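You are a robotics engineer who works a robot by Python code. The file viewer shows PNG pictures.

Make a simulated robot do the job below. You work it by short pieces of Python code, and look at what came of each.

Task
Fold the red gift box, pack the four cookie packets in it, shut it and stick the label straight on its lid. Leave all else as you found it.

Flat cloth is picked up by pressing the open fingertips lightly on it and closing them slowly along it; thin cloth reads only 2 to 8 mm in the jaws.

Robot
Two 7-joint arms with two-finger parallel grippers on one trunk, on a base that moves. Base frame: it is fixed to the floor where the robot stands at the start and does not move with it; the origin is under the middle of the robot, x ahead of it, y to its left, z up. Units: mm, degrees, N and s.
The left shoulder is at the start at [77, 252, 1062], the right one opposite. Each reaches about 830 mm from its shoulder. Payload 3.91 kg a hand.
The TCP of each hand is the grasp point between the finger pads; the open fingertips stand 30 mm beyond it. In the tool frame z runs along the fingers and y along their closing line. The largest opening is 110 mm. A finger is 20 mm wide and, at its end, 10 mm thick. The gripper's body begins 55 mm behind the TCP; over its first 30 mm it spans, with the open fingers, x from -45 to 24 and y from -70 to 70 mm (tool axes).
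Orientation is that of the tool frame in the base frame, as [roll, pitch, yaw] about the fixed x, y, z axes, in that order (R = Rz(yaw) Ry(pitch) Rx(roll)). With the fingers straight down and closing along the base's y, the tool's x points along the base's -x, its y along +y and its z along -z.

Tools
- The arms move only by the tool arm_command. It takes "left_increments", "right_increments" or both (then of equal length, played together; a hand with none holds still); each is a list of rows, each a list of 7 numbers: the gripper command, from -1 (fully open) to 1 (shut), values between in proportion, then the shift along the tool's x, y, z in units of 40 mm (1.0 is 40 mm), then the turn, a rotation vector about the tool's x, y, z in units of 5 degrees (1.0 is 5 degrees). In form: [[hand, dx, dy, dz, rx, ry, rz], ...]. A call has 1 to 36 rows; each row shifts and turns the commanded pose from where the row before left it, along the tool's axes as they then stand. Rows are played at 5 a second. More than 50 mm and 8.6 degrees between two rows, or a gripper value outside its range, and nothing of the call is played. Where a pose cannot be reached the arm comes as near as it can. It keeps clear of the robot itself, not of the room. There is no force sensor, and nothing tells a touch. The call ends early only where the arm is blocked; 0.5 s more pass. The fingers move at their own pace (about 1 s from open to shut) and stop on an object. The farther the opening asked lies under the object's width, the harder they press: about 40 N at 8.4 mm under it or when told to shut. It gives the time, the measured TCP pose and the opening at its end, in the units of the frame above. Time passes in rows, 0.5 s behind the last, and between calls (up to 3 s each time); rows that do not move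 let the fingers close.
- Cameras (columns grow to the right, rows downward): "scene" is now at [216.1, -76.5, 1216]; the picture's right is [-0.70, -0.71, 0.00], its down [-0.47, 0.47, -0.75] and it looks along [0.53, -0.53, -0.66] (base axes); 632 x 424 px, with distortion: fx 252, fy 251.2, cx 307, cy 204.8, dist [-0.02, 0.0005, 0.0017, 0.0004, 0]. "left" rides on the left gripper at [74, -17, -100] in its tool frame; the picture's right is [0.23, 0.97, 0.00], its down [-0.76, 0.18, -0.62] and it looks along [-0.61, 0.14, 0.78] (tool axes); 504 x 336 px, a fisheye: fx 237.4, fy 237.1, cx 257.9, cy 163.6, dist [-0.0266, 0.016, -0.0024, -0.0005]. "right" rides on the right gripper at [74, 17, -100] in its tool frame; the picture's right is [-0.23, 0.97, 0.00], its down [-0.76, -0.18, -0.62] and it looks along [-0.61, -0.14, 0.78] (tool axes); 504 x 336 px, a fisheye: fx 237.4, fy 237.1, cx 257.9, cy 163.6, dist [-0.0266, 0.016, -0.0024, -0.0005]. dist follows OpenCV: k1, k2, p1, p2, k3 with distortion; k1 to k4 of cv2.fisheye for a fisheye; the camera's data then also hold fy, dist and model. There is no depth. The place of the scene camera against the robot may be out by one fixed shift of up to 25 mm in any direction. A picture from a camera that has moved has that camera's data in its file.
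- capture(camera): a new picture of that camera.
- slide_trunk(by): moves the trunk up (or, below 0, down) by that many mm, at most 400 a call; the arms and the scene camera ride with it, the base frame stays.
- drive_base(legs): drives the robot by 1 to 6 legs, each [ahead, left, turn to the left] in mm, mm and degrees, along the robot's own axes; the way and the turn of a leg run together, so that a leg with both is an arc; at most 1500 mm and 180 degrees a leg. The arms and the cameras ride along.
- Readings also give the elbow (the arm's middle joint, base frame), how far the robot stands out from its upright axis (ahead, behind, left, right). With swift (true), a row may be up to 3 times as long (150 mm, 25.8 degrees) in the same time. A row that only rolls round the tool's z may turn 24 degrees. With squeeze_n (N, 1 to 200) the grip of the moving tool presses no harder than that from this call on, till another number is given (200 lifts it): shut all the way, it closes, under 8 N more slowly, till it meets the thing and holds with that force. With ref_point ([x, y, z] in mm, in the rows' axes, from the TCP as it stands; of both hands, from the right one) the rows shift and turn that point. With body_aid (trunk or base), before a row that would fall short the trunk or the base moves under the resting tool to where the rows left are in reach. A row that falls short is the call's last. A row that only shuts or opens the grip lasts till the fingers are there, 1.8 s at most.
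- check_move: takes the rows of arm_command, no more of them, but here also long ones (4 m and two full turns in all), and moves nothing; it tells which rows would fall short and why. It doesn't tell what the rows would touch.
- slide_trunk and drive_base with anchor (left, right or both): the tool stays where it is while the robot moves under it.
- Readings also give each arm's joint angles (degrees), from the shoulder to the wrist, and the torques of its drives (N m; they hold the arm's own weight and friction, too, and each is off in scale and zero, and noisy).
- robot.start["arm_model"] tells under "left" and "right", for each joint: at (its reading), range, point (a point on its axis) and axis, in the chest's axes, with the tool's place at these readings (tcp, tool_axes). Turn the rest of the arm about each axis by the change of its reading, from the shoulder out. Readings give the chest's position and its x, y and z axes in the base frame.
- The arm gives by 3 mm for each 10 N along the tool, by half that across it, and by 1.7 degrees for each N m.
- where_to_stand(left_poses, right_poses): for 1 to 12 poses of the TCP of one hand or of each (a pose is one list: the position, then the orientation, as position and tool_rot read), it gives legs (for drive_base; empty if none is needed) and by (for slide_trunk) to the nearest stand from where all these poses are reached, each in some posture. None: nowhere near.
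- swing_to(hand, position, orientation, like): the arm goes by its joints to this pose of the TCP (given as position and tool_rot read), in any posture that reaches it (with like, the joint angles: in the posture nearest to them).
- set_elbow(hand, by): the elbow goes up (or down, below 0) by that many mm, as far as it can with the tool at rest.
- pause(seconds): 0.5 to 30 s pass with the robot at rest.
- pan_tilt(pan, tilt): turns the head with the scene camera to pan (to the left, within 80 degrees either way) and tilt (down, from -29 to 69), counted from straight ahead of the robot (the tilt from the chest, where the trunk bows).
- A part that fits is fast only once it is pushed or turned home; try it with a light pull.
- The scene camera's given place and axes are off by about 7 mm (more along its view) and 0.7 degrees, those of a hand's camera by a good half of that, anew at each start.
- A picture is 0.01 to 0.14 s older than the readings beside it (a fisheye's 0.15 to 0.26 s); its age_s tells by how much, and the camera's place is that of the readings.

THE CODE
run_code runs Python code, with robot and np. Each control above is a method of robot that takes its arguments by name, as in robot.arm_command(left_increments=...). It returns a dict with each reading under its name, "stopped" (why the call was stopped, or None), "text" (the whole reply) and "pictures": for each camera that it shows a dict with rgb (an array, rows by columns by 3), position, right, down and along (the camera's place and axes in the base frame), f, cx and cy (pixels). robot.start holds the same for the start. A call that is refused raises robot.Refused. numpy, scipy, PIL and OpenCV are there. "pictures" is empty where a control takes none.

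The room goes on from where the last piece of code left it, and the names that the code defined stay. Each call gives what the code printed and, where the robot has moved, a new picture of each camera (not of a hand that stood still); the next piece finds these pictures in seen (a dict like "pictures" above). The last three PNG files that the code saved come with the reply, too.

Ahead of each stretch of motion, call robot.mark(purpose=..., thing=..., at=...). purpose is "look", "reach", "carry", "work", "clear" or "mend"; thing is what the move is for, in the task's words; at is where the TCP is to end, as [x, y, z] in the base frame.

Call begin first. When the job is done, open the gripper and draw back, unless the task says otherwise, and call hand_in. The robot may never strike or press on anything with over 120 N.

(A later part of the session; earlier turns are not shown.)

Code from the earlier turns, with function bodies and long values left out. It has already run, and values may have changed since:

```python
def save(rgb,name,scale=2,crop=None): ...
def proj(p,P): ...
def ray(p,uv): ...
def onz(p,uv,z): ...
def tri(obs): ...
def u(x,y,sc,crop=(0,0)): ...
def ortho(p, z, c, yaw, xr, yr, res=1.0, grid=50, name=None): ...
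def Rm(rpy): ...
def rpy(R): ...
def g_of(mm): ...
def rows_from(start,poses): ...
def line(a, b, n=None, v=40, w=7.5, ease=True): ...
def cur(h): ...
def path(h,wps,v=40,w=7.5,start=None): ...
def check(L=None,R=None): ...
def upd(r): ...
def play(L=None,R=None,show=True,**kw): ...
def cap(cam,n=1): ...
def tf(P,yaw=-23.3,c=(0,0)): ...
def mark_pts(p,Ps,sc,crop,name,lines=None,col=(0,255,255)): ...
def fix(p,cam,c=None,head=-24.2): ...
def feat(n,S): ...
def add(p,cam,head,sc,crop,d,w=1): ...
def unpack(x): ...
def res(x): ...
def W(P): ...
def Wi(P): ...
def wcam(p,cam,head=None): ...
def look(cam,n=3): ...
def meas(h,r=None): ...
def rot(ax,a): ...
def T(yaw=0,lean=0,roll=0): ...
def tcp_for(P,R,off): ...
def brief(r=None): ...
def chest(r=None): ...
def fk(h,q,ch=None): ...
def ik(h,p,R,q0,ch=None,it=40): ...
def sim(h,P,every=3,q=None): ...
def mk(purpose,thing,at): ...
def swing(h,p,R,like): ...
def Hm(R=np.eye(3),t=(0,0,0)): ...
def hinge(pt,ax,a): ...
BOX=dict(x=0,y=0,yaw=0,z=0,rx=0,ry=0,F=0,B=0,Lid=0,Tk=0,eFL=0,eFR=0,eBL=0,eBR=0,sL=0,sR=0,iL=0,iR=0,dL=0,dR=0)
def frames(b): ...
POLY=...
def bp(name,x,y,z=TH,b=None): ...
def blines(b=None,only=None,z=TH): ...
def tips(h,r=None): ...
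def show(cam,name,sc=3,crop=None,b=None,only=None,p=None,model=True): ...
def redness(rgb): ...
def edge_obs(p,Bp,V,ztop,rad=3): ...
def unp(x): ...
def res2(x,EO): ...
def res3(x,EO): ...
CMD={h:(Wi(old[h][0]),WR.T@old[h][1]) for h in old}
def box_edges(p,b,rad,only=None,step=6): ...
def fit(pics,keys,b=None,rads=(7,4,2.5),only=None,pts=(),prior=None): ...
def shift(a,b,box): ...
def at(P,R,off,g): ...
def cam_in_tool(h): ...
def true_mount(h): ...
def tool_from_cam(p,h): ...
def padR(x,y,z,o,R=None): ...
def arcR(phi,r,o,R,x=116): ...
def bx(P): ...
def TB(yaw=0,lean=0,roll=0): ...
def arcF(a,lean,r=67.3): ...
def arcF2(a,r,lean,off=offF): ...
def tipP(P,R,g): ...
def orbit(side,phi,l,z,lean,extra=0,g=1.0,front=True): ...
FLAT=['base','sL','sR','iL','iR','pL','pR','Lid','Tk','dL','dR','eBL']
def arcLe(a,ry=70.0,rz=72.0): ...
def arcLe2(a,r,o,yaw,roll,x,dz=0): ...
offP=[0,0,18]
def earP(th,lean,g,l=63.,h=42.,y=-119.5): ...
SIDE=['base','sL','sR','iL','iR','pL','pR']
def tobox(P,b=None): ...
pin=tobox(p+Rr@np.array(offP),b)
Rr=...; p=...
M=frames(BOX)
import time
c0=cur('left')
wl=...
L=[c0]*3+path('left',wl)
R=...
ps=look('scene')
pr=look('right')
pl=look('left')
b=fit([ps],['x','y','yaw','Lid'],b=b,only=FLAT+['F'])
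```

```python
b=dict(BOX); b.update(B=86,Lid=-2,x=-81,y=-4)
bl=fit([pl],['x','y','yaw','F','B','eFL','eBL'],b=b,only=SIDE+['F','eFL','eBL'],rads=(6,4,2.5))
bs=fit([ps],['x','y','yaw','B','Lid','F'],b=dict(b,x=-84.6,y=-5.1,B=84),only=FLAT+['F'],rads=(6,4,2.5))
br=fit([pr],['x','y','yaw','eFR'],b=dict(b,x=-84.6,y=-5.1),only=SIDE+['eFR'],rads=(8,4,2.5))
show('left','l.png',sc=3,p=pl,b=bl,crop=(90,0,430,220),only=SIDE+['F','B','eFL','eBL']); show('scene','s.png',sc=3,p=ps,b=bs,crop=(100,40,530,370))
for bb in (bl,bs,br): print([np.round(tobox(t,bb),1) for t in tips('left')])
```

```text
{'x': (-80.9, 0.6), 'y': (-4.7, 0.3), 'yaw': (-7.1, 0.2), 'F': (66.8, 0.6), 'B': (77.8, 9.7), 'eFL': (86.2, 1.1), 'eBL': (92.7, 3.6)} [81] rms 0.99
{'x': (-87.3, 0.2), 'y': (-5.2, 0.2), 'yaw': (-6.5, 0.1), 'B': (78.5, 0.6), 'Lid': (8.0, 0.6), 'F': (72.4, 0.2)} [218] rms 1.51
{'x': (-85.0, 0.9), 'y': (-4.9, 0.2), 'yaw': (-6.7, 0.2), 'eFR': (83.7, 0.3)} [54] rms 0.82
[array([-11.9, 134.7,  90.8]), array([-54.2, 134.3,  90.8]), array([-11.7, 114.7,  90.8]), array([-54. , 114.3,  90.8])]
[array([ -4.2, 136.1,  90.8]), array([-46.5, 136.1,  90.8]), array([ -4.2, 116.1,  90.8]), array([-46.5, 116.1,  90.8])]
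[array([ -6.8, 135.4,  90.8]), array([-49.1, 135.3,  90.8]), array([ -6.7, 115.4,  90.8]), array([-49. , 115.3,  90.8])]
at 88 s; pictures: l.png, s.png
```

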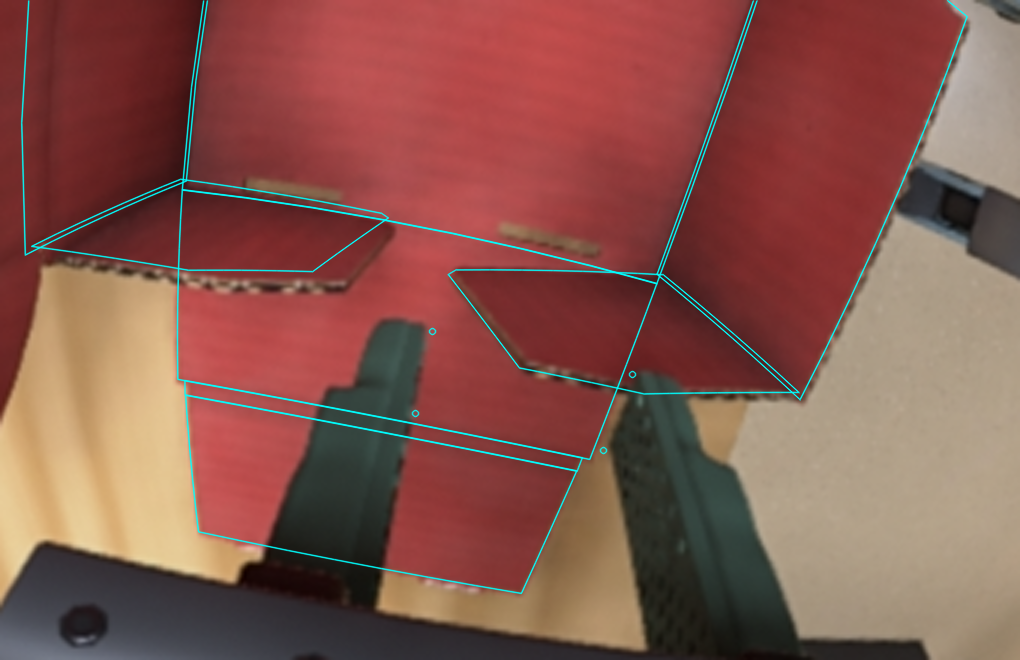

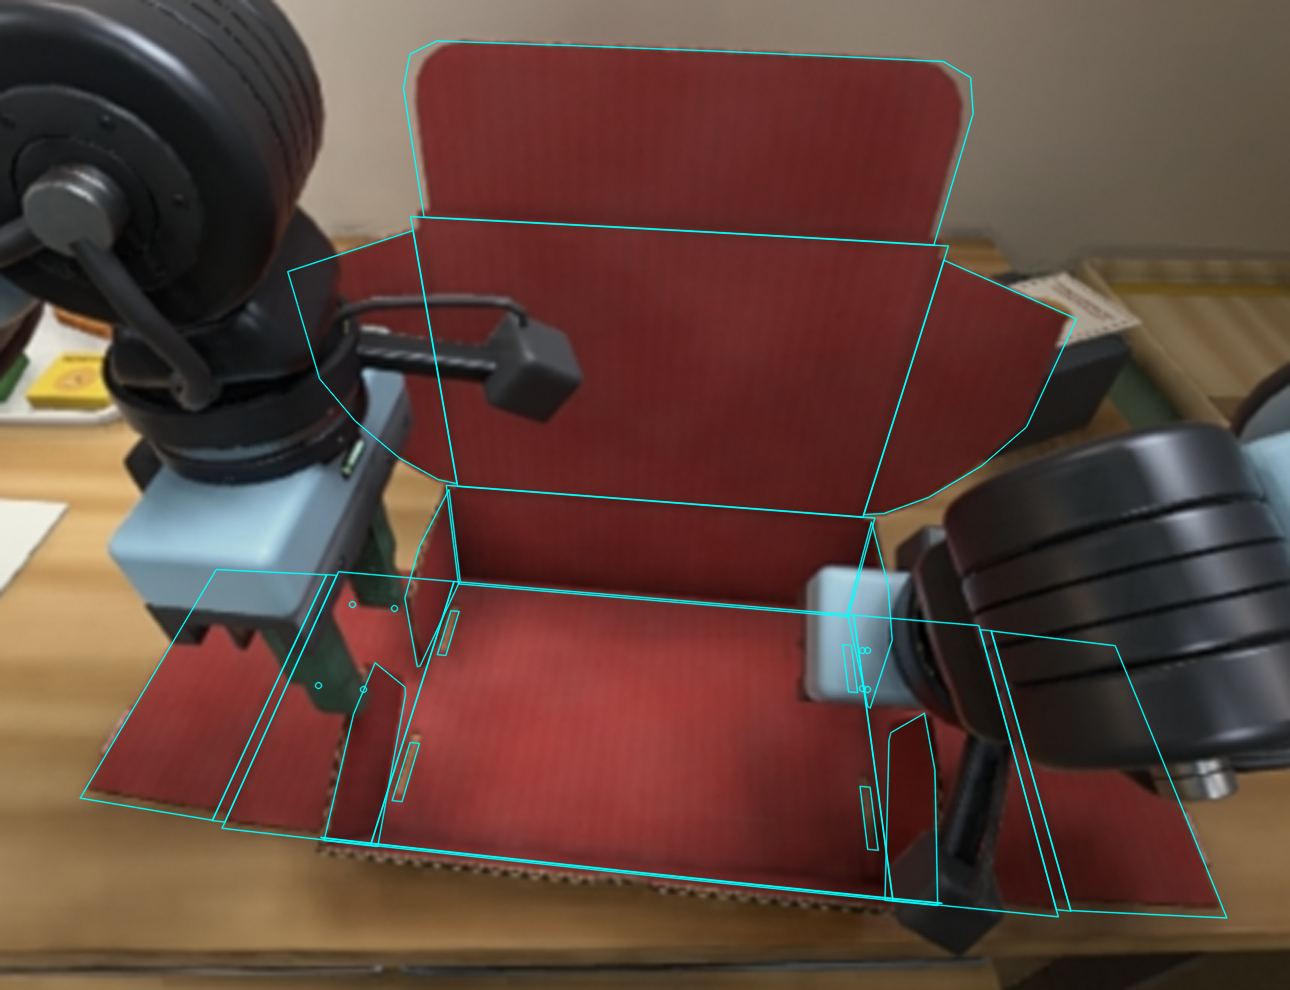

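```python
cr=(90,0,430,220)
pts=[(pl,'eBL',(134.6,195.4),u(347,288,3,cr)),(pl,'eBL',(83.5,194),u(395,228,3,cr)),(pl,'eBL',(150.6,121),u(44,260,3,cr)),
     (pl,'eFL',(-134.6,195.4),u(523,371,3,cr)),(pl,'eFL',(-83.5,194),u(449,274,3,cr))]
bl=fit([pl],['x','y','yaw','F','B','eFL','eBL'],b=dict(bl,B=85,eBL=88),only=SIDE+['F','eFL','eBL'],rads=(0,3,2.5),pts=pts)
show('left','l.png',sc=3,p=pl,b=bl,crop=cr,only=SIDE+['F','B','eFL','eBL'])
print([np.round(tobox(t,bl),1) for t in tips('left')])
M=frames(bl)
for n in('eFL','eBL'): print([np.round(tobox((M[n]@np.array([x,y,1,1]))[:3],bl),1) for x,y in POLY[n]])
print(tool_from_cam(pl,'left')[0],meas('left')[0],CMD['left'][0])
```

```text
{'x': (-80.1, 0.4), 'y': (-4.2, 0.2), 'yaw': (-6.9, 0.1), 'F': (66.0, 0.2), 'B': (84.5, 0.3), 'eFL': (87.1, 0.2), 'eBL': (89.3, 0.3)} [83] rms 1.29
[array([-12.2, 134.1,  90.8]), array([-54.5, 133.8,  90.8]), array([-12. , 114.1,  90.8]), array([-54.3, 113.8,  90.8])]
[array([-80.8, 120. ,   2.9]), array([-15.1, 123.7,  32.1]), array([-13.3, 123.8,  36.2]), array([-33.4, 123.8,  81.5]), array([-62. , 122.5,  83. ]), array([-108.7,  120. ,   65.6])]
[array([ 80.2, 120. ,   3. ]), array([  8.5, 121. ,   9.9]), array([  5.5, 121. ,  13.2]), array([ 10.2, 121. ,  62.6]), array([ 36.9, 120.7,  73.1]), array([ 86.8, 120. ,  71.3])]
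[-98.16 122.89 121.4 ] [-98.11 122.89 120.8 ] [-99.76 120.41 120.  ]
at 88 s; pictures: l.png
```

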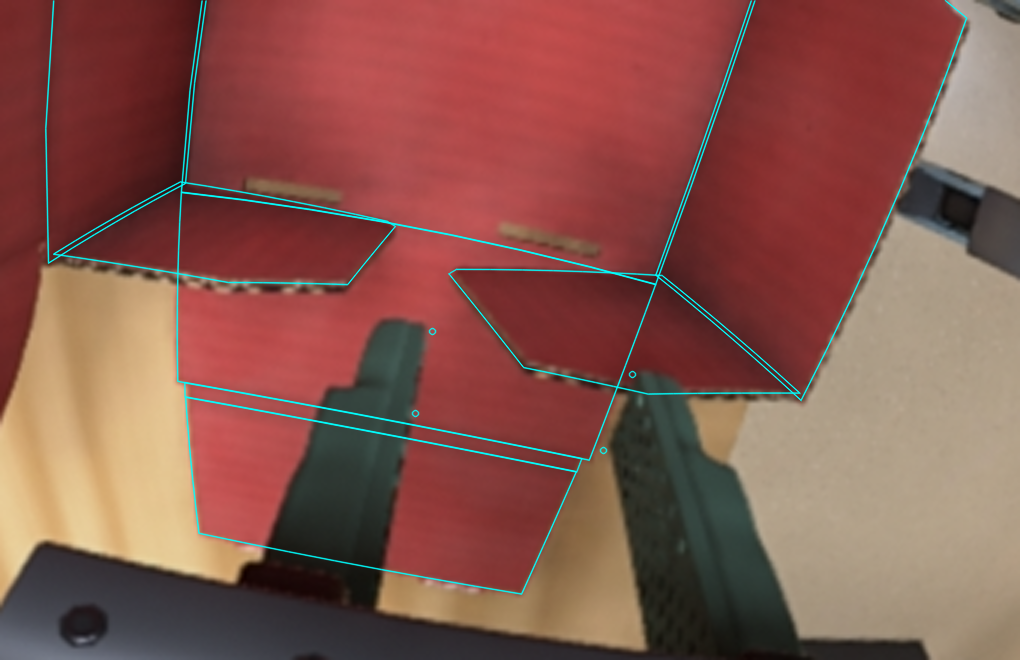

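```python
BOXS=dict(BOX); BOXS.update(x=-84.6,y=-5.1,yaw=-6.5)
BOX.update(bl); BOX['Lid']=-1
eL=np.array([1.3,2.0,0])
def earsP(th,dz,op=50,y=122.3):
    t=np.radians(th); x=-80-67.6*np.cos(t)+50*np.sin(t)+op/2+5; z=1+67.6*np.sin(t)+50*np.cos(t)+dz
    p,R_,g=tipP([x,y,z],TB(90),g_of(op)); return (p-eL,R_,g)
L=[earsP(66,0,46),earsP(69,-3,48),earsP(74,-3.5),earsP(79,-3.5),earsP(83,-4),earsP(86.5,-4.5),earsP(89,-6),earsP(89.5,-6.5)]
p0,R0_,g0=cur('right')
R=[(p0,R0_,g0)]*5+[(p0+[-0.7,0,-1.2],R0_,g0),(p0+[-1.5,0,-2.5],R0_,g0)]
mk('work','red gift box: front and back wall',L[-1][0])
r=play(L,R)
ps=look('scene'); pr=look('right'); pl=look('left')
b=dict(BOX); b.update(B=89,F=89)
show('scene','s.png',sc=2,p=ps,b=dict(b,x=-84.6,y=-5.1,yaw=-6.5)); show('right','r.png',sc=2,p=pr,b=dict(b,x=-84.6,y=-5.1,yaw=-6.5)); show('left','l.png',sc=3,p=pl,b=b,crop=(60,0,460,230),only=SIDE+['F','B','eFL','eBL'])
```

```text
["left joints allow a turn about the tool's z of: [150.0, -190.0]", "right joints allow a turn about the tool's z of: [260.0, -100.0]"]
left pos [-69.2 116.  101.7] open 49.4 err [-2.   0.7  9.2] [-0.2  0.3  0. ] J [125.0, 34.6, -82.7, 113.0, -83.7, 97.3, -16.4] elb [-147.  414.  249.] tq [11.61, -0.37, 3.08, -2.4, -1.63, -1.05, -0.19]
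right pos [ -90.7 -121.5   57.4] open 2.4 err [0.9 0.9 4.7] [-0.1 -0.7 -0.1] J [132.6, 33.7, -101.1, 132.9, -112.8, 87.1, -73.9] elb [-171. -418.  277.] tq [11.03, -1.18, 4.03, 0.7, 0.92, -0.55, -0.03]
at 90 s; pictures: scene, left, s.png, r.png, l.png
```

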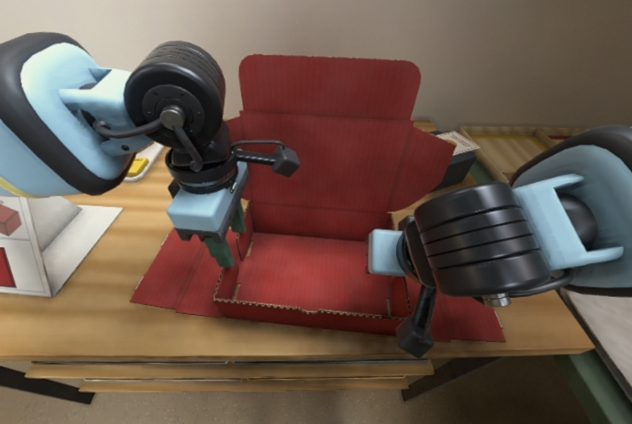

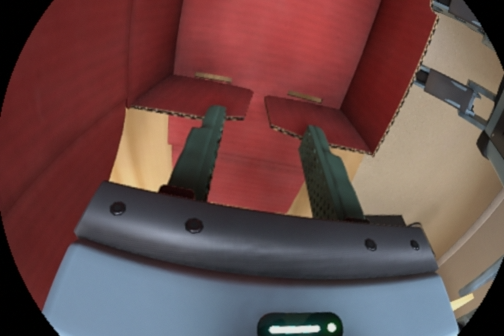

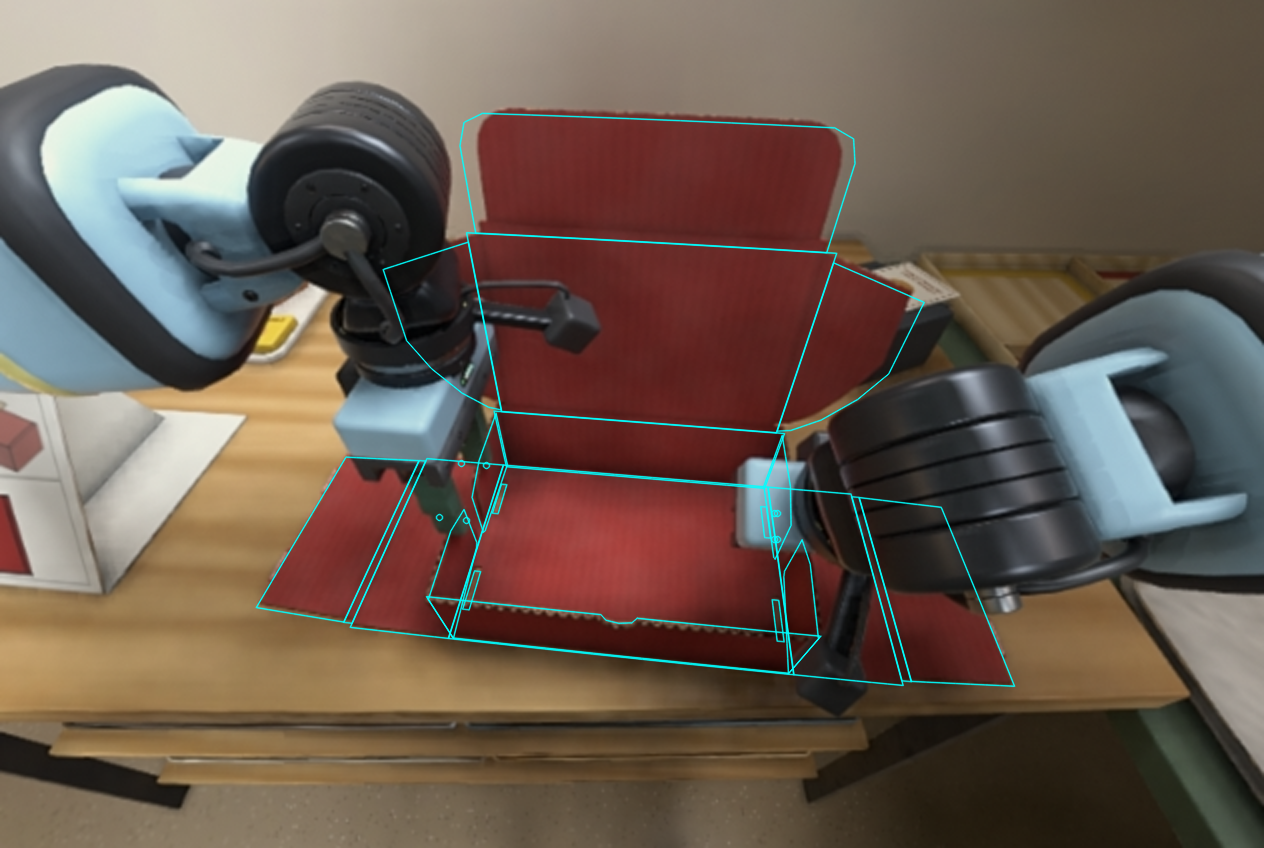

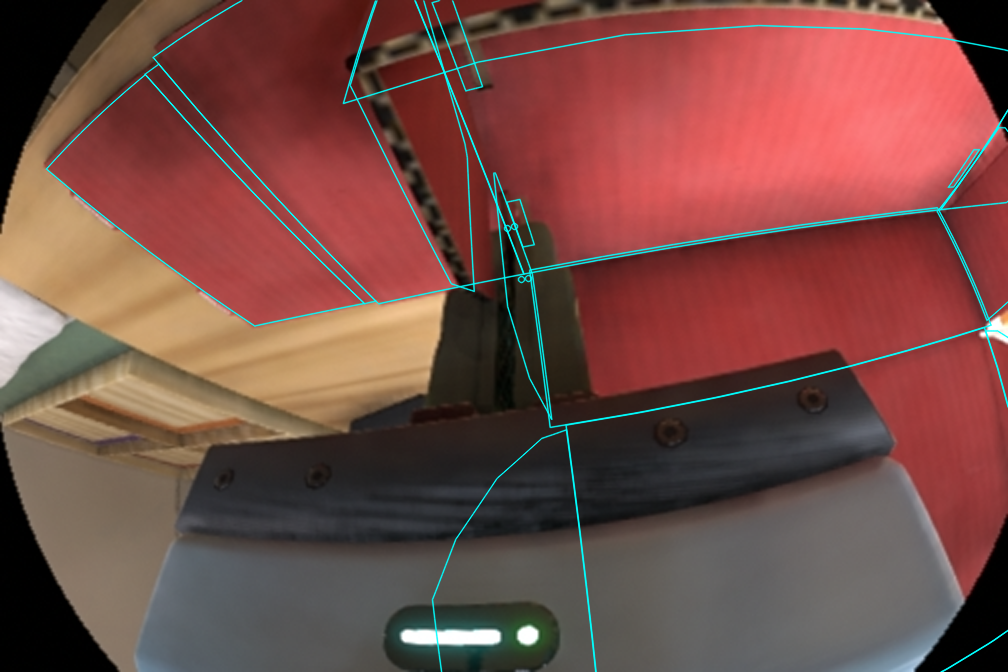

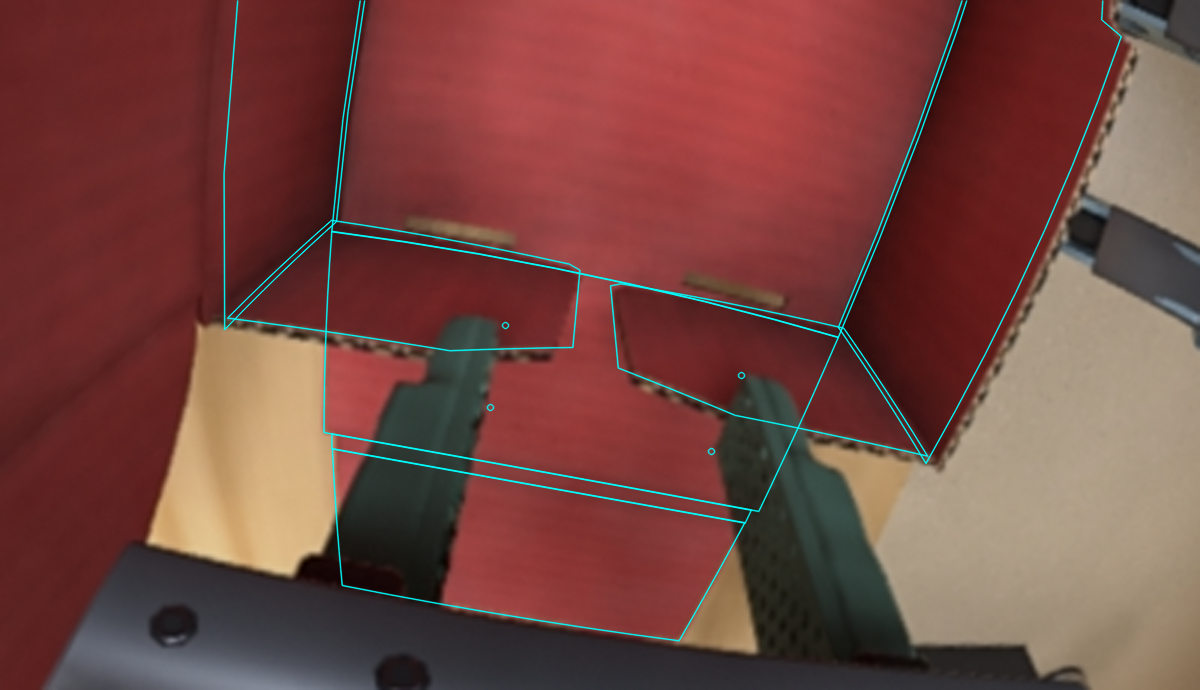

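```python
BL=dict(BOX)   # box as the left hand sees it
BOX.update(x=-85.0,y=-4.9,yaw=-6.7,F=88,B=87,eFR=84,eBR=92)
def padR(y,z,roll=3.6,op=60,x=0.,lean=0):
    # outer (right) pad's lower edge at box (x,y,z)
    return at(bx([x,y,z]),TB(0,lean,roll),[0,-op/2,30],g_of(op))
p0,R0_,g0=cur('right')
w=[(p0+[2,0,4],R0_,g_of(9),{'n':2}),
   tipP([27,-118,45],TB(0,22),g_of(11))+({'n':1},),
   tipP([27,-120,84],TB(0,14),g_of(14))+({'n':2},),
   tipP([20,-150,92],TB(0,8,1),g_of(30))+({'n':1},),
   tipP([10,-200,72],TB(0,3,2.5),g_of(50))+({'n':2},),
   padR(-276,30)+({'n':2},),
   padR(-283,9)+({'n':2},)]
R=path('right',w)
print(check(None,R)['text']); print([np.round(tobox(r[0]+r[1]@np.array([0,0,30.]))) for r in R])
mk('reach','red gift box: right side wall',R[-1][0])
r=play(None,R,squeeze_n=200)
ps=look('scene'); pr=look('right'); pl=look('left')
show('scene','s.png',sc=2,p=ps); show('right','r.png',sc=2,p=pr); show('left','l.png',sc=3,p=pl,b=dict(BL,F=88,B=87),crop=(60,0,460,230),only=SIDE+['F','B','eFL','eBL'])
```

```text
every row is in reach
[array([  21., -117.,   28.]), array([  22., -117.,   30.]), array([  27., -118.,   45.]), array([  27., -119.,   64.]), array([  27., -120.,   84.]), array([  20., -150.,   92.]), array([  15., -175.,   82.]), array([  10., -200.,   72.]), array([   5., -223.,   52.]), array([   0., -246.,   32.]), array([   0., -250.,   21.]), array([   0., -253.,   11.])]
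["right joints allow a turn about the tool's z of: [280.0, -60.0]"]
left pos [-67.5 114.8 100.7] open 48.9 err [-0.3 -0.5  8.2] [-0.3 -0.7 -0.2] J [125.0, 34.7, -82.8, 113.4, -84.5, 96.9, -16.1] elb [-147.  414.  249.] tq [11.91, 0.56, 2.41, -0.05, -0.68, -0.46, -0.26]
right pos [-115.3 -258.2   41.8] open 60.2 err [-0.5 -0.1  1. ] [-0.2 -0.3  0.3] J [126.8, 61.3, -95.4, 127.0, -87.7, 84.5, -109.8] elb [-278. -528.  239.] tq [13.11, -0.48, 7.17, -0.28, -0.06, -0.13, 0.01]
at 93 s; pictures: scene, right, s.png, r.png, l.png
```

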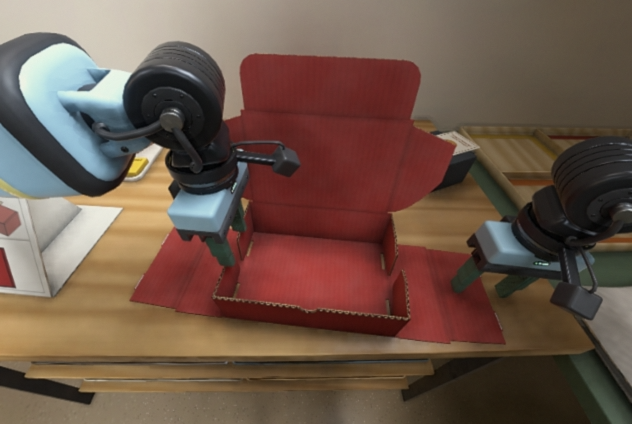

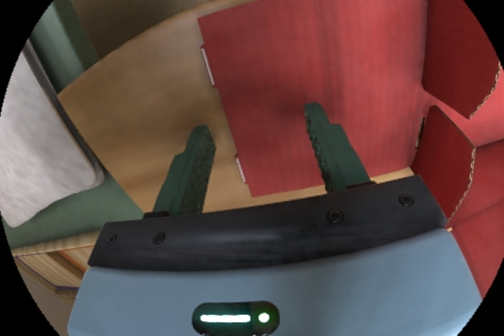

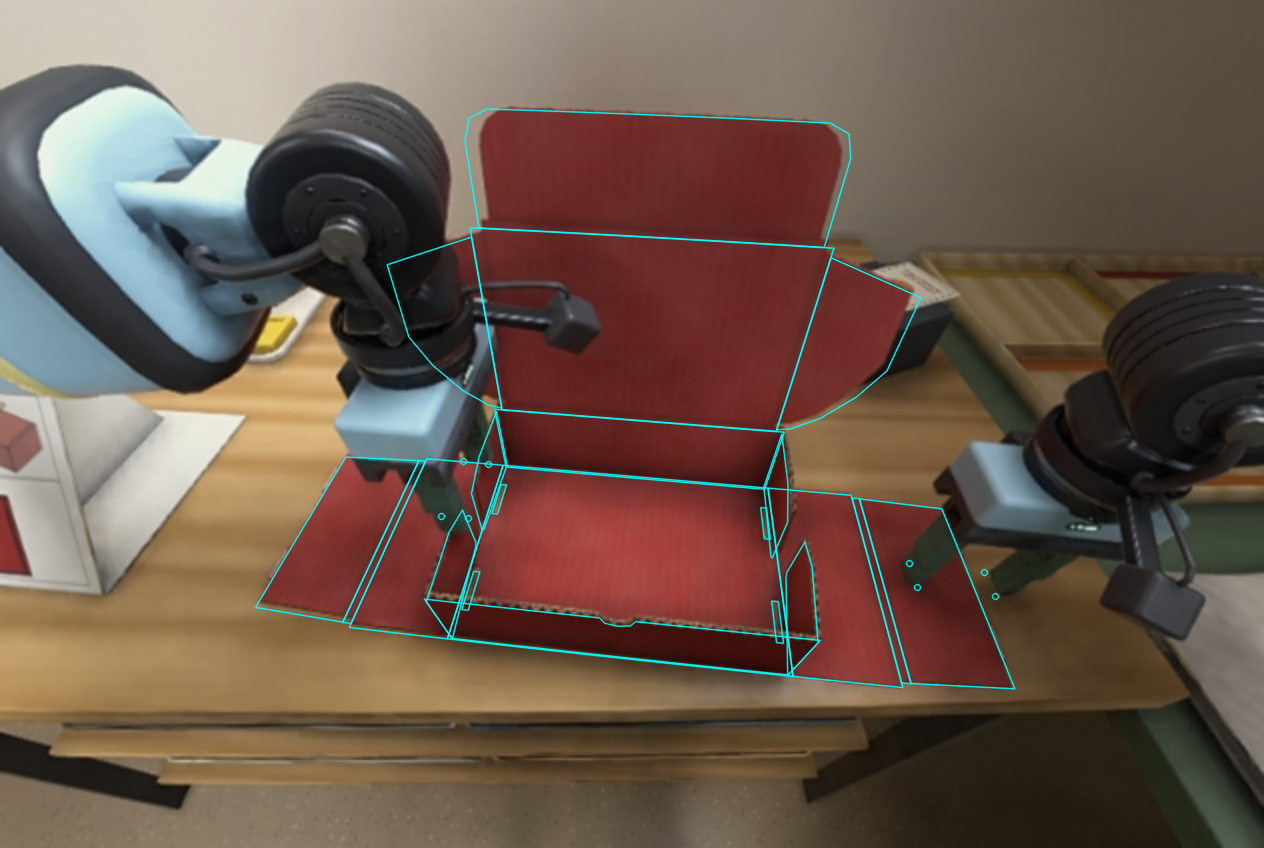

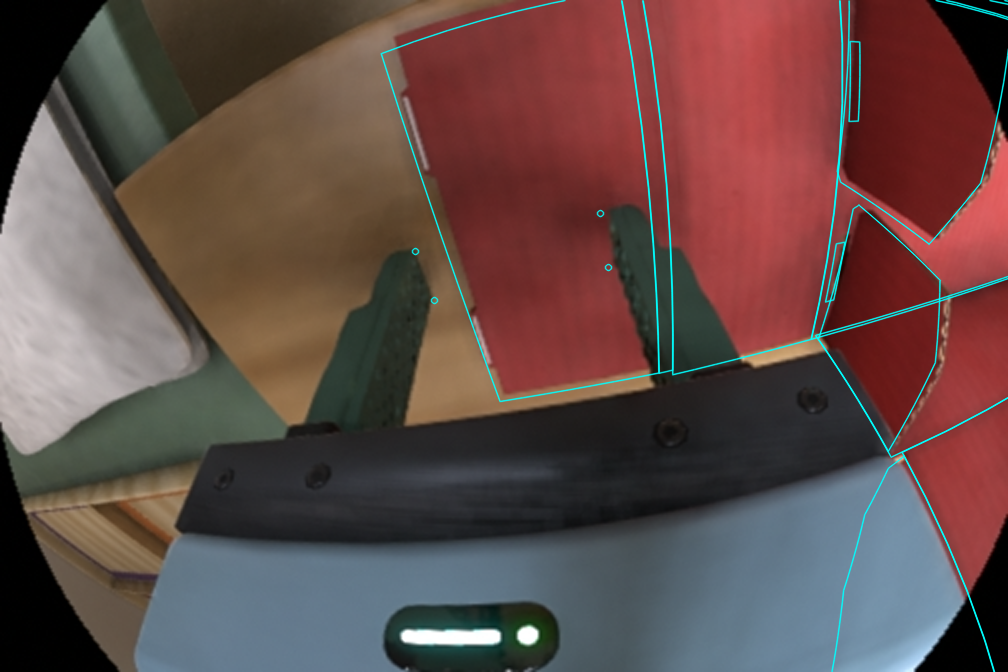

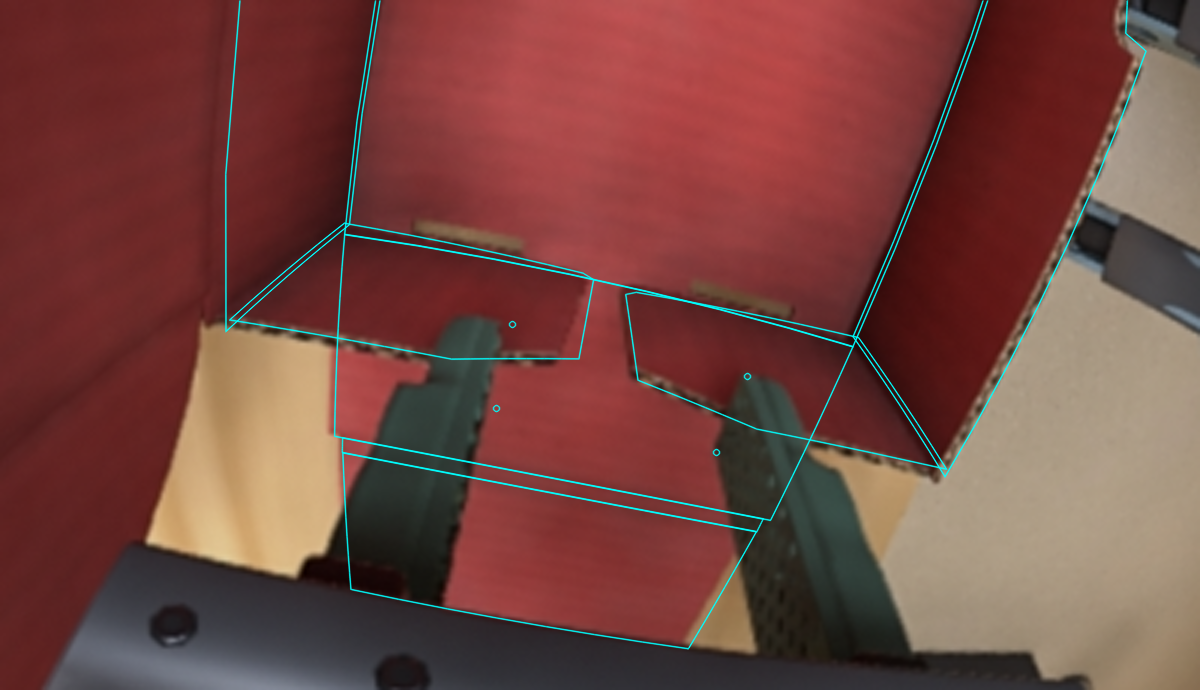

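```python
br=fit([pr],['x','y','yaw','eFR','eBR','F','B'],b=dict(BOX,x=-87,y=-2,F=89,B=85),only=SIDE+['eFR','eBR'],rads=(7,4,2.5),prior={'F':2,'B':2})
show('right','r.png',sc=3,p=pr,b=br,crop=(150,0,504,250))
print([np.round(tobox(t,br),1) for t in tips('right')])
print(tool_from_cam(pr,'right')[0],meas('right')[0],CMD['right'][0])
bl=fit([pl],['x','y','yaw','F','B','eFL','eBL'],b=dict(BL,F=89,B=85),only=SIDE+['F','eFL','eBL'],rads=(4,3,2.5))
show('left','l.png',sc=3,p=pl,b=bl,crop=(60,0,460,230),only=SIDE+['F','B','eFL','eBL'])
print([np.round(tobox(t,bl),1) for t in tips('left')])
```

```text
{'x': (-84.0, 0.4), 'y': (-1.5, 0.1), 'yaw': (-7.6, 0.1), 'eFR': (84.0, 20.0), 'eBR': (91.9, 3.0), 'F': (89.0, 2.0), 'B': (85.5, 2.1)} [49] rms 0.69
[array([  14. , -286.6,   10.1]), array([  12.7, -226.5,   13.7]), array([  -6., -287.,   10.]), array([  -7.3, -226.9,   13.6])]
[-114.61 -256.18   41.93] [-115.25 -258.16   41.8 ] [-114.74 -258.1    40.82]
{'x': (-78.5, 0.8), 'y': (-4.7, 0.4), 'yaw': (-7.3, 0.2), 'F': (90.0, 0.5), 'B': (81.3, 5.8), 'eFL': (87.8, 1.0), 'eBL': (91.9, 2.5)} [56] rms 1.18
[array([ 20.6, 130. ,  71. ]), array([-28.3, 129.8,  70.4]), array([ 20.6, 110. ,  71. ]), array([-28.3, 109.8,  70.4])]
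at 93 s; pictures: r.png, l.png
```

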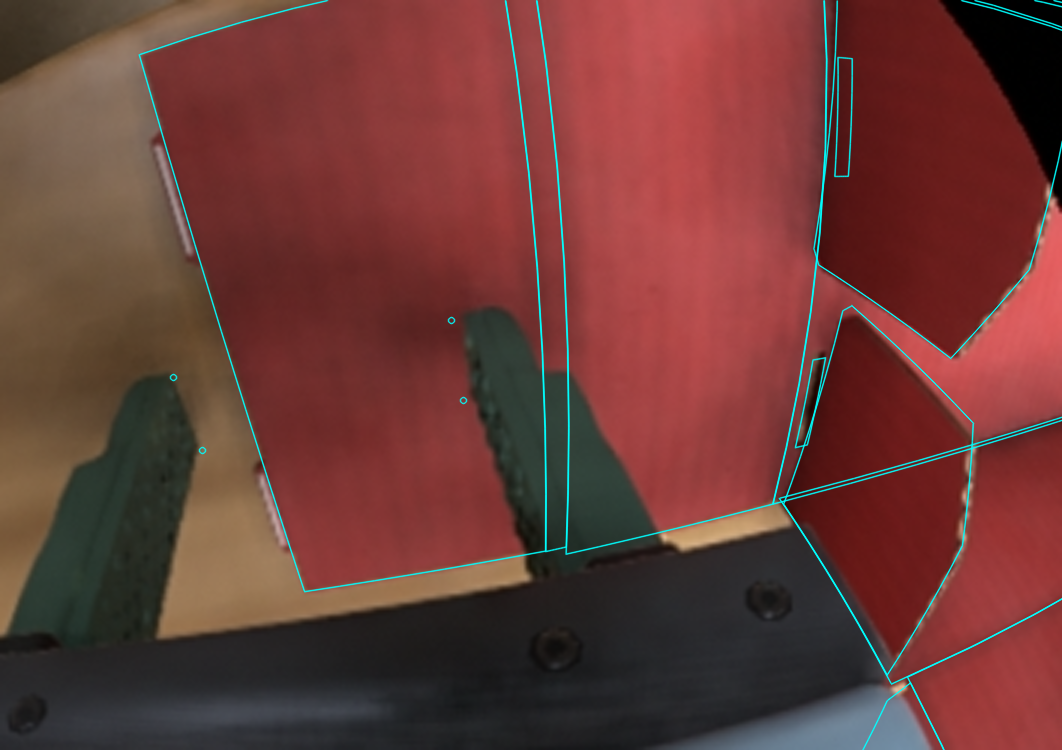

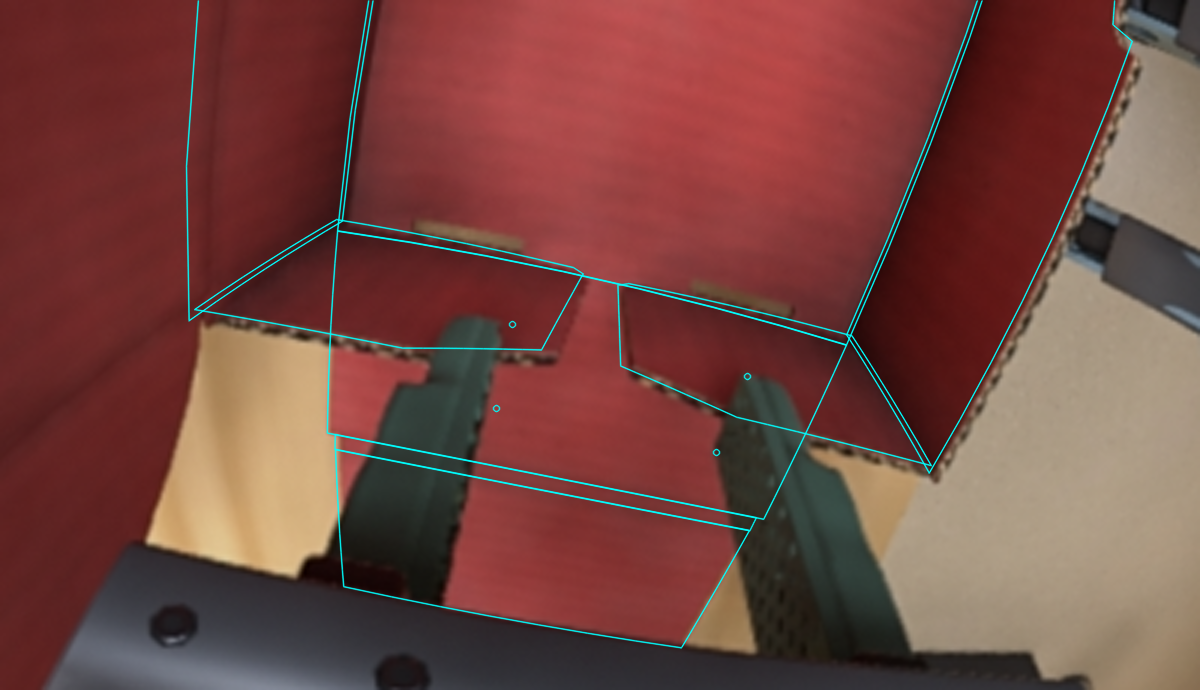

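```python
import math
from PIL import Image, ImageDraw
LL=(74.5,6.5,71.4)
def sim2(wps,law='A',My=300.,mu=0.45,st=None,v=0.03,kx=2.5,ear=True,every=8.):
    # wps: (u,z of outer pad's lower edge, roll deg, opening); returns log
    sin,cos=math.sin,math.cos
    st=st or dict(a=[0.,0.,0.],th0=[0.,0.,0.],mx=[0.,0.,0.])
    a=list(st['a']); th0=list(st['th0']); mx=list(st['mx']); va=[0.]*3; h=[0.,0.]; vh=[0.,0.]; FR={}
    I=(100*74.5**2,100*14.**2,100*71.4**2); kc=20.; log=[]; acc=0
    for k in range(1,len(wps)):
        A,B=wps[k-1],wps[k]; D=max(math.hypot(B[0]-A[0],B[1]-A[1]),abs(B[2]-A[2])*1.1,abs(B[3]-A[3]),3.); n=int(D/v)
        for it in range(1,n+1):
            t=it/n; U,Z,ph,w=[A[j]+(B[j]-A[j])*t for j in range(4)]; U+=h[0]; Z+=h[1]; ph=math.radians(ph)
            ey=(cos(ph),sin(ph)); eb=(-sin(ph),cos(ph))
            d=[(-cos(x),sin(x)) for x in a]; dd=[(sin(x),cos(x)) for x in a]
            P=[(0.,1.05)]
            for j in range(3): P.append((P[j][0]+LL[j]*d[j][0],P[j][1]+LL[j]*d[j][1]))
            rects=((-10,0,0,25),(-17,0,25,85),(w,w+10,0,25),(w,w+17,25,85),(w/2-60,w/2+60,85,130))
            C=[]
            for ri,(y0,y1,b0,b1) in enumerate(rects):
                for j in (1,2,3):
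                    rx,rz=P[j][0]-U,P[j][1]-Z; y=rx*ey[0]+rz*ey[1]; b=rx*eb[0]+rz*eb[1]
                    if y0-1.05<y<y1+1.05 and b0-1.05<b<b1+1.05:
                        cy=min(max(y,y0),y1); cb=min(max(b,b0),b1); ds=math.hypot(y-cy,b-cb)
                        if ds>1e-9: pen=1.05-ds; ny,nb=(y-cy)/ds,(b-cb)/ds
                        else: pen,ny,nb=min((y-y0,-1,0),(y1-y,1,0),(b-b0,0,-1),(b1-b,0,1)); pen+=1.05
                        if pen>0: C.append((('v',ri,j),j-1,LL[j-1],pen,ny*ey[0]+nb*eb[0],ny*ey[1]+nb*eb[1],(cy,cb,ri)))
                for y in (y0,y1):
                    qx,qz=U+y*ey[0]+b0*eb[0],Z+y*ey[1]+b0*eb[1]
                    for j in range(3):
                        rx,rz=qx-P[j][0],qz-P[j][1]; l=rx*d[j][0]+rz*d[j][1]
                        if 0<l<LL[j]:
                            e=rx*dd[j][0]+rz*dd[j][1]   # >0: inner face side
                            key=('c',ri,y==y0,j)
                            if abs(e)<1.05 or (key in FR and abs(e)<4):
                                sg=FR[key][2] if key in FR else (1 if e>0 else -1); pen=1.05-sg*e
                                if pen>0: C.append((key,j,l,pen,-sg*dd[j][0],-sg*dd[j][1],(y,b0,ri),sg))
            for j in (1,2,3):
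                if P[j][1]<1.05: C.append((('t',0,j),j-1,LL[j-1],1.05-P[j][1],0.,1.,None))
            if ear:
                for j in (1,2):
                    rx,rz=3-P[j][0],69.5-P[j][1]; l=rx*d[j][0]+rz*d[j][1]; e=rx*dd[j][0]+rz*dd[j][1]
                    if 0<l<LL[j] and 0<e<2.1: C.append((('e',0,j),j,l,2.1-e,-dd[j][0],-dd[j][1],None))
                if 0.9<P[3][0]<4 and P[3][1]<69 and a[2]<4.2: C.append((('E',0,3),2,LL[2],P[3][0]-0.9,-1.,0.,None))
            Q=[0.,0.,0.]; fh=[0.,0.]; NF={}; info=[]
            if it>1 or k>1: 
                dU,dZ,dph,dw=U-pv[0],Z-pv[1],ph-pv[2],w-pv[3]
            else: dU=dZ=dph=dw=0
            pv=(U,Z,ph,w)
            for c in C:
                key,j,l,pen,nx,nz,loc=c[:7]; N=kc*pen
                Ls=[LL[m] if m<j else (l if m==j else 0) for m in range(3)]
                vx=sum(Ls[m]*dd[m][0]*va[m] for m in range(3)); vz=sum(Ls[m]*dd[m][1]*va[m] for m in range(3))
                if loc:
                    y,b,ri=loc; ww=dw if ri in(2,3) else 0
                    vx-=dU+dph*(y*eb[0]-b*ey[0])+ww*ey[0]; vz-=dZ+dph*(y*eb[1]-b*ey[1])+ww*ey[1]
                ft=(FR[key][0] if key in FR else 0.)-kc*(-vx*nz+vz*nx); ft=max(-mu*N,min(mu*N,ft))
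                NF[key]=(ft,N,c[7] if len(c)>7 else 0); fx,fz=N*nx-ft*nz,N*nz+ft*nx
                for m in range(3): Q[m]+=Ls[m]*(fx*dd[m][0]+fz*dd[m][1])
                if loc: fh[0]-=fx; fh[1]-=fz
                if key[0]!='t': info.append('%s%d/%d@%.0f:%.1f'%(key[0],key[1],j,l,N))
            FR=NF; th=(a[0],a[1]-a[0],a[2]-a[1]); M=[0]*3
            for m in range(3):
                mx[m]=max(mx[m],th[m])
                if law=='A': M[m]=My/0.785*(th[m]-mx[m]/2)
                elif law=='B': M[m]=My*max(-1,min(1,(th[m]-mx[m]/2)/max(mx[m]/2,0.08)))*(0.85+0.15*mx[m]/1.57)
                else: M[m]=My*(th[m]-mx[m]/2)/max(mx[m]/2,0.05)*math.sqrt(max(mx[m],0.1)/1.57)
            if th[0]>1.6: M[0]+=2e4*(th[0]-1.6)
            for m in(1,2):
                if th[m]>2.2: M[m]+=1e4*(th[m]-2.2)
            Q[0]+=-M[0]+M[1]; Q[1]+=-M[1]+M[2]; Q[2]+=-M[2]
            for m in range(3): va[m]=va[m]*0.94+Q[m]/I[m]; a[m]+=va[m]
            for m,kk in((0,kx),(1,3.3)): vh[m]=vh[m]*0.8+(fh[m]-kk*h[m])/100; h[m]+=vh[m]
            acc+=v
            if acc>every or it==n:
                acc=0; log.append(dict(k=k,end=it==n,P=P,hand=(U,Z,ph,w),s=math.degrees(th[0]),i1=math.degrees(th[1]),i2=math.degrees(th[2]),f=tuple(fh),info=info))
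    return log,dict(a=a,th0=th0,mx=mx)
def prn(log):
    for e in log:
        if e['end']: print(e['k'],'hand %.0f %.0f r%.0f w%.0f'%(e['hand'][0],e['hand'][1],math.degrees(e['hand'][2]),e['hand'][3]),'s %.0f i %.0f+%.0f'%(e['s'],e['i1'],e['i2']),'tip %.0f %.0f'%e['P'][3],'f %.1f %.1f'%e['f'],' '.join(e['info']))
def draw(logs,name,sc=1.0,nmax=12):
    rows=[[e for e in lg if e['end']] for lg in logs]; rows=[[r[int(round(i))] for i in np.linspace(0,len(r)-1,min(nmax,len(r)))] for r in rows]
    Wd,Ht=int(290*sc),int(210*sc); nc=6; nr=sum((len(r)+nc-1)//nc for r in rows)
    im=Image.new('RGB',(Wd*nc,Ht*nr),'white'); D=ImageDraw.Draw(im); r0=0
    for r in rows:
        for i,e in enumerate(r):
            ox,oy=(i%nc)*Wd,(r0+i//nc)*Ht; f=lambda p:(ox+(p[0]+190)*sc,oy+Ht-5-p[1]*sc)
            D.line([f((-190,0)),f((95,0))],fill='gray'); D.line([f((3,3)),f((3,70))],fill='orange',width=2); D.line([f(p) for p in e['P']],fill='red',width=2)
            U,Z,ph,w=e['hand']; c,s=math.cos(ph),math.sin(ph)
            for y0,y1,b0,b1 in ((-10,0,0,25),(-17,0,25,85),(w,w+10,0,25),(w,w+17,25,85),(w/2-60,w/2+60,85,100)):
                D.polygon([f((U+y*c-b*s,Z+y*s+b*c)) for y,b in((y0,b0),(y1,b0),(y1,b1),(y0,b1))],outline='green')
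            D.text((ox+3,oy+3),'%d s%.0f i%.0f'%(e['k'],e['s'],e['i1']+e['i2']),fill='black')
        r0+=(len(r)+nc-1)//nc
    im.save(name)
def arc(c,r,angs,roll=3.6,w=60): return [(c[0]-rr*math.cos(math.radians(t)),c[1]+rr*math.sin(math.radians(t)),roll,w) for t,rr in zip(angs,np.broadcast_to(r,len(angs)))]
t0=time.time(); logs=[]
wp=[(-156,0,3.6,60),(-147,0,3.6,60)]+arc((-77,0),70,[5,10,20,30,45,60,75,90,105,120])+[(-60,70,3.6,60),(-110,70,3.6,60)]
for law in 'ABC':
    lg,st=sim2(wp,law); prn(lg); logs.append(lg); print(time.time()-t0)
draw(logs,'sim.png')
```

```text
1 hand -153 0 r4 w60 s 0 i -0+-0 tip -152 1 f -14.7 0.0 v0/2@71:14.6
2 hand -152 6 r4 w60 s -0 i 2+3 tip -152 8 f -14.2 0.9 v0/2@71:14.1
3 hand -152 13 r4 w60 s -0 i 4+6 tip -151 14 f -14.0 2.0 v0/2@71:13.9
4 hand -148 25 r4 w60 s -0 i 8+12 tip -148 26 f -13.6 4.2 v0/2@71:13.3
5 hand -139 35 r4 w60 s -0 i 18+18 tip -139 45 f -3.2 1.0 v0/2@71:3.1
6 hand -127 50 r4 w60 s 2 i 24+23 tip -127 61 f -2.4 0.9 v0/2@71:2.3
7 hand -113 61 r4 w60 s 15 i 23+22 tip -113 86 f -1.8 0.8 v0/2@71:1.4 v1/2@71:0.4
8 hand -96 68 r4 w60 s 23 i 24+23 tip -97 103 f -1.4 0.5 v1/2@71:1.4
9 hand -78 70 r4 w60 s 30 i 26+25 tip -79 114 f -1.4 0.5 v1/2@71:1.3
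10 hand -60 68 r4 w60 s 41 i 24+21 tip -63 128 f -3.1 1.2 c0/2@12:2.3 c1/2@37:0.7
11 hand -44 61 r4 w60 s 56 i 17+13 tip -47 141 f -3.8 1.4 v0/1@6:3.5 c1/2@17:0.2
12 hand -60 70 r4 w60 s 43 i 22+20 tip -63 129 f -0.6 -0.3 v1/2@71:0.6
13 hand -110 70 r4 w60 s 29 i 15+14 tip -108 102 f 0.0 0.0 
0.4849872589111328
1 hand -153 0 r4 w60 s 0 i -0+-0 tip -152 1 f -14.7 0.0 v0/2@71:14.6
2 hand -153 6 r4 w60 s 1 i 1+1 tip -152 7 f -14.4 0.3 v0/2@71:14.4
3 hand -152 12 r4 w60 s 2 i 3+3 tip -152 13 f -15.1 0.8 v0/2@71:15.0
4 hand -150 25 r4 w60 s 3 i 6+6 tip -149 26 f -17.1 2.1 v0/2@71:17.0
5 hand -144 36 r4 w60 s 1 i 17+9 tip -144 38 f -16.5 4.2 v0/2@71:16.2
6 hand -130 50 r4 w60 s 3 i 28+15 tip -130 59 f -8.3 3.1 v0/2@71:8.1
7 hand -114 61 r4 w60 s 6 i 40+15 tip -114 75 f -5.6 2.1 v0/2@71:5.4
8 hand -97 68 r4 w60 s 7 i 52+15 tip -97 84 f -4.5 1.7 v0/2@71:4.4
9 hand -79 70 r4 w60 s 8 i 61+19 tip -79 88 f -5.2 1.6 c0/2@53:5.2
10 hand -61 68 r4 w60 s 7 i 79+20 tip -55 86 f -4.9 2.1 c0/2@53:5.3
11 hand -44 61 r4 w60 s 7 i 92+25 tip -33 76 f -5.0 2.2 c0/2@53:5.3
12 hand -61 70 r4 w60 s 8 i 76+21 tip -56 87 f -3.1 -0.1 c0/2@53:3.0
13 hand -110 70 r4 w60 s 4 i 47+13 tip -109 76 f 0.0 0.0 
0.9210193157196045
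1 hand -153 0 r4 w60 s 0 i -0+-0 tip -152 1 f -14.7 0.0 v0/2@71:14.6
2 hand -152 6 r4 w60 s 0 i 2+2 tip -152 7 f -14.3 0.5 v0/2@71:14.2
3 hand -152 13 r4 w60 s -0 i 5+5 tip -151 14 f -14.2 1.3 v0/2@71:14.1
4 hand -148 25 r4 w60 s -0 i 9+11 tip -148 26 f -14.0 3.3 v0/2@71:13.7
5 hand -142 36 r4 w60 s -0 i 14+17 tip -142 39 f -11.7 4.4 v0/2@71:11.4
6 hand -128 50 r4 w60 s 2 i 23+22 tip -128 60 f -4.6 1.7 v0/2@71:4.4
7 hand -113 61 r4 w60 s 10 i 26+24 tip -114 80 f -3.3 1.3 v0/2@71:3.2
8 hand -96 68 r4 w60 s 14 i 31+28 tip -97 93 f -3.1 1.5 v0/2@71:2.3 v1/2@71:0.8
9 hand -78 70 r4 w60 s 27 i 29+27 tip -80 111 f -2.3 0.9 v1/2@71:2.2
10 hand -61 68 r4 w60 s 41 i 25+21 tip -63 127 f -4.3 1.6 c0/2@12:3.1 c1/2@37:1.1
11 hand -44 61 r4 w60 s 56 i 18+14 tip -47 140 f -5.0 1.9 v0/1@6:4.8
12 hand -60 70 r4 w60 s 44 i 22+20 tip -63 129 f -0.7 -0.4 v1/2@71:0.8
13 hand -110 70 r4 w60 s 28 i 16+15 tip -107 102 f 0.0 0.0 
1.5025575160980225
at 93 s; pictures: sim.png
```

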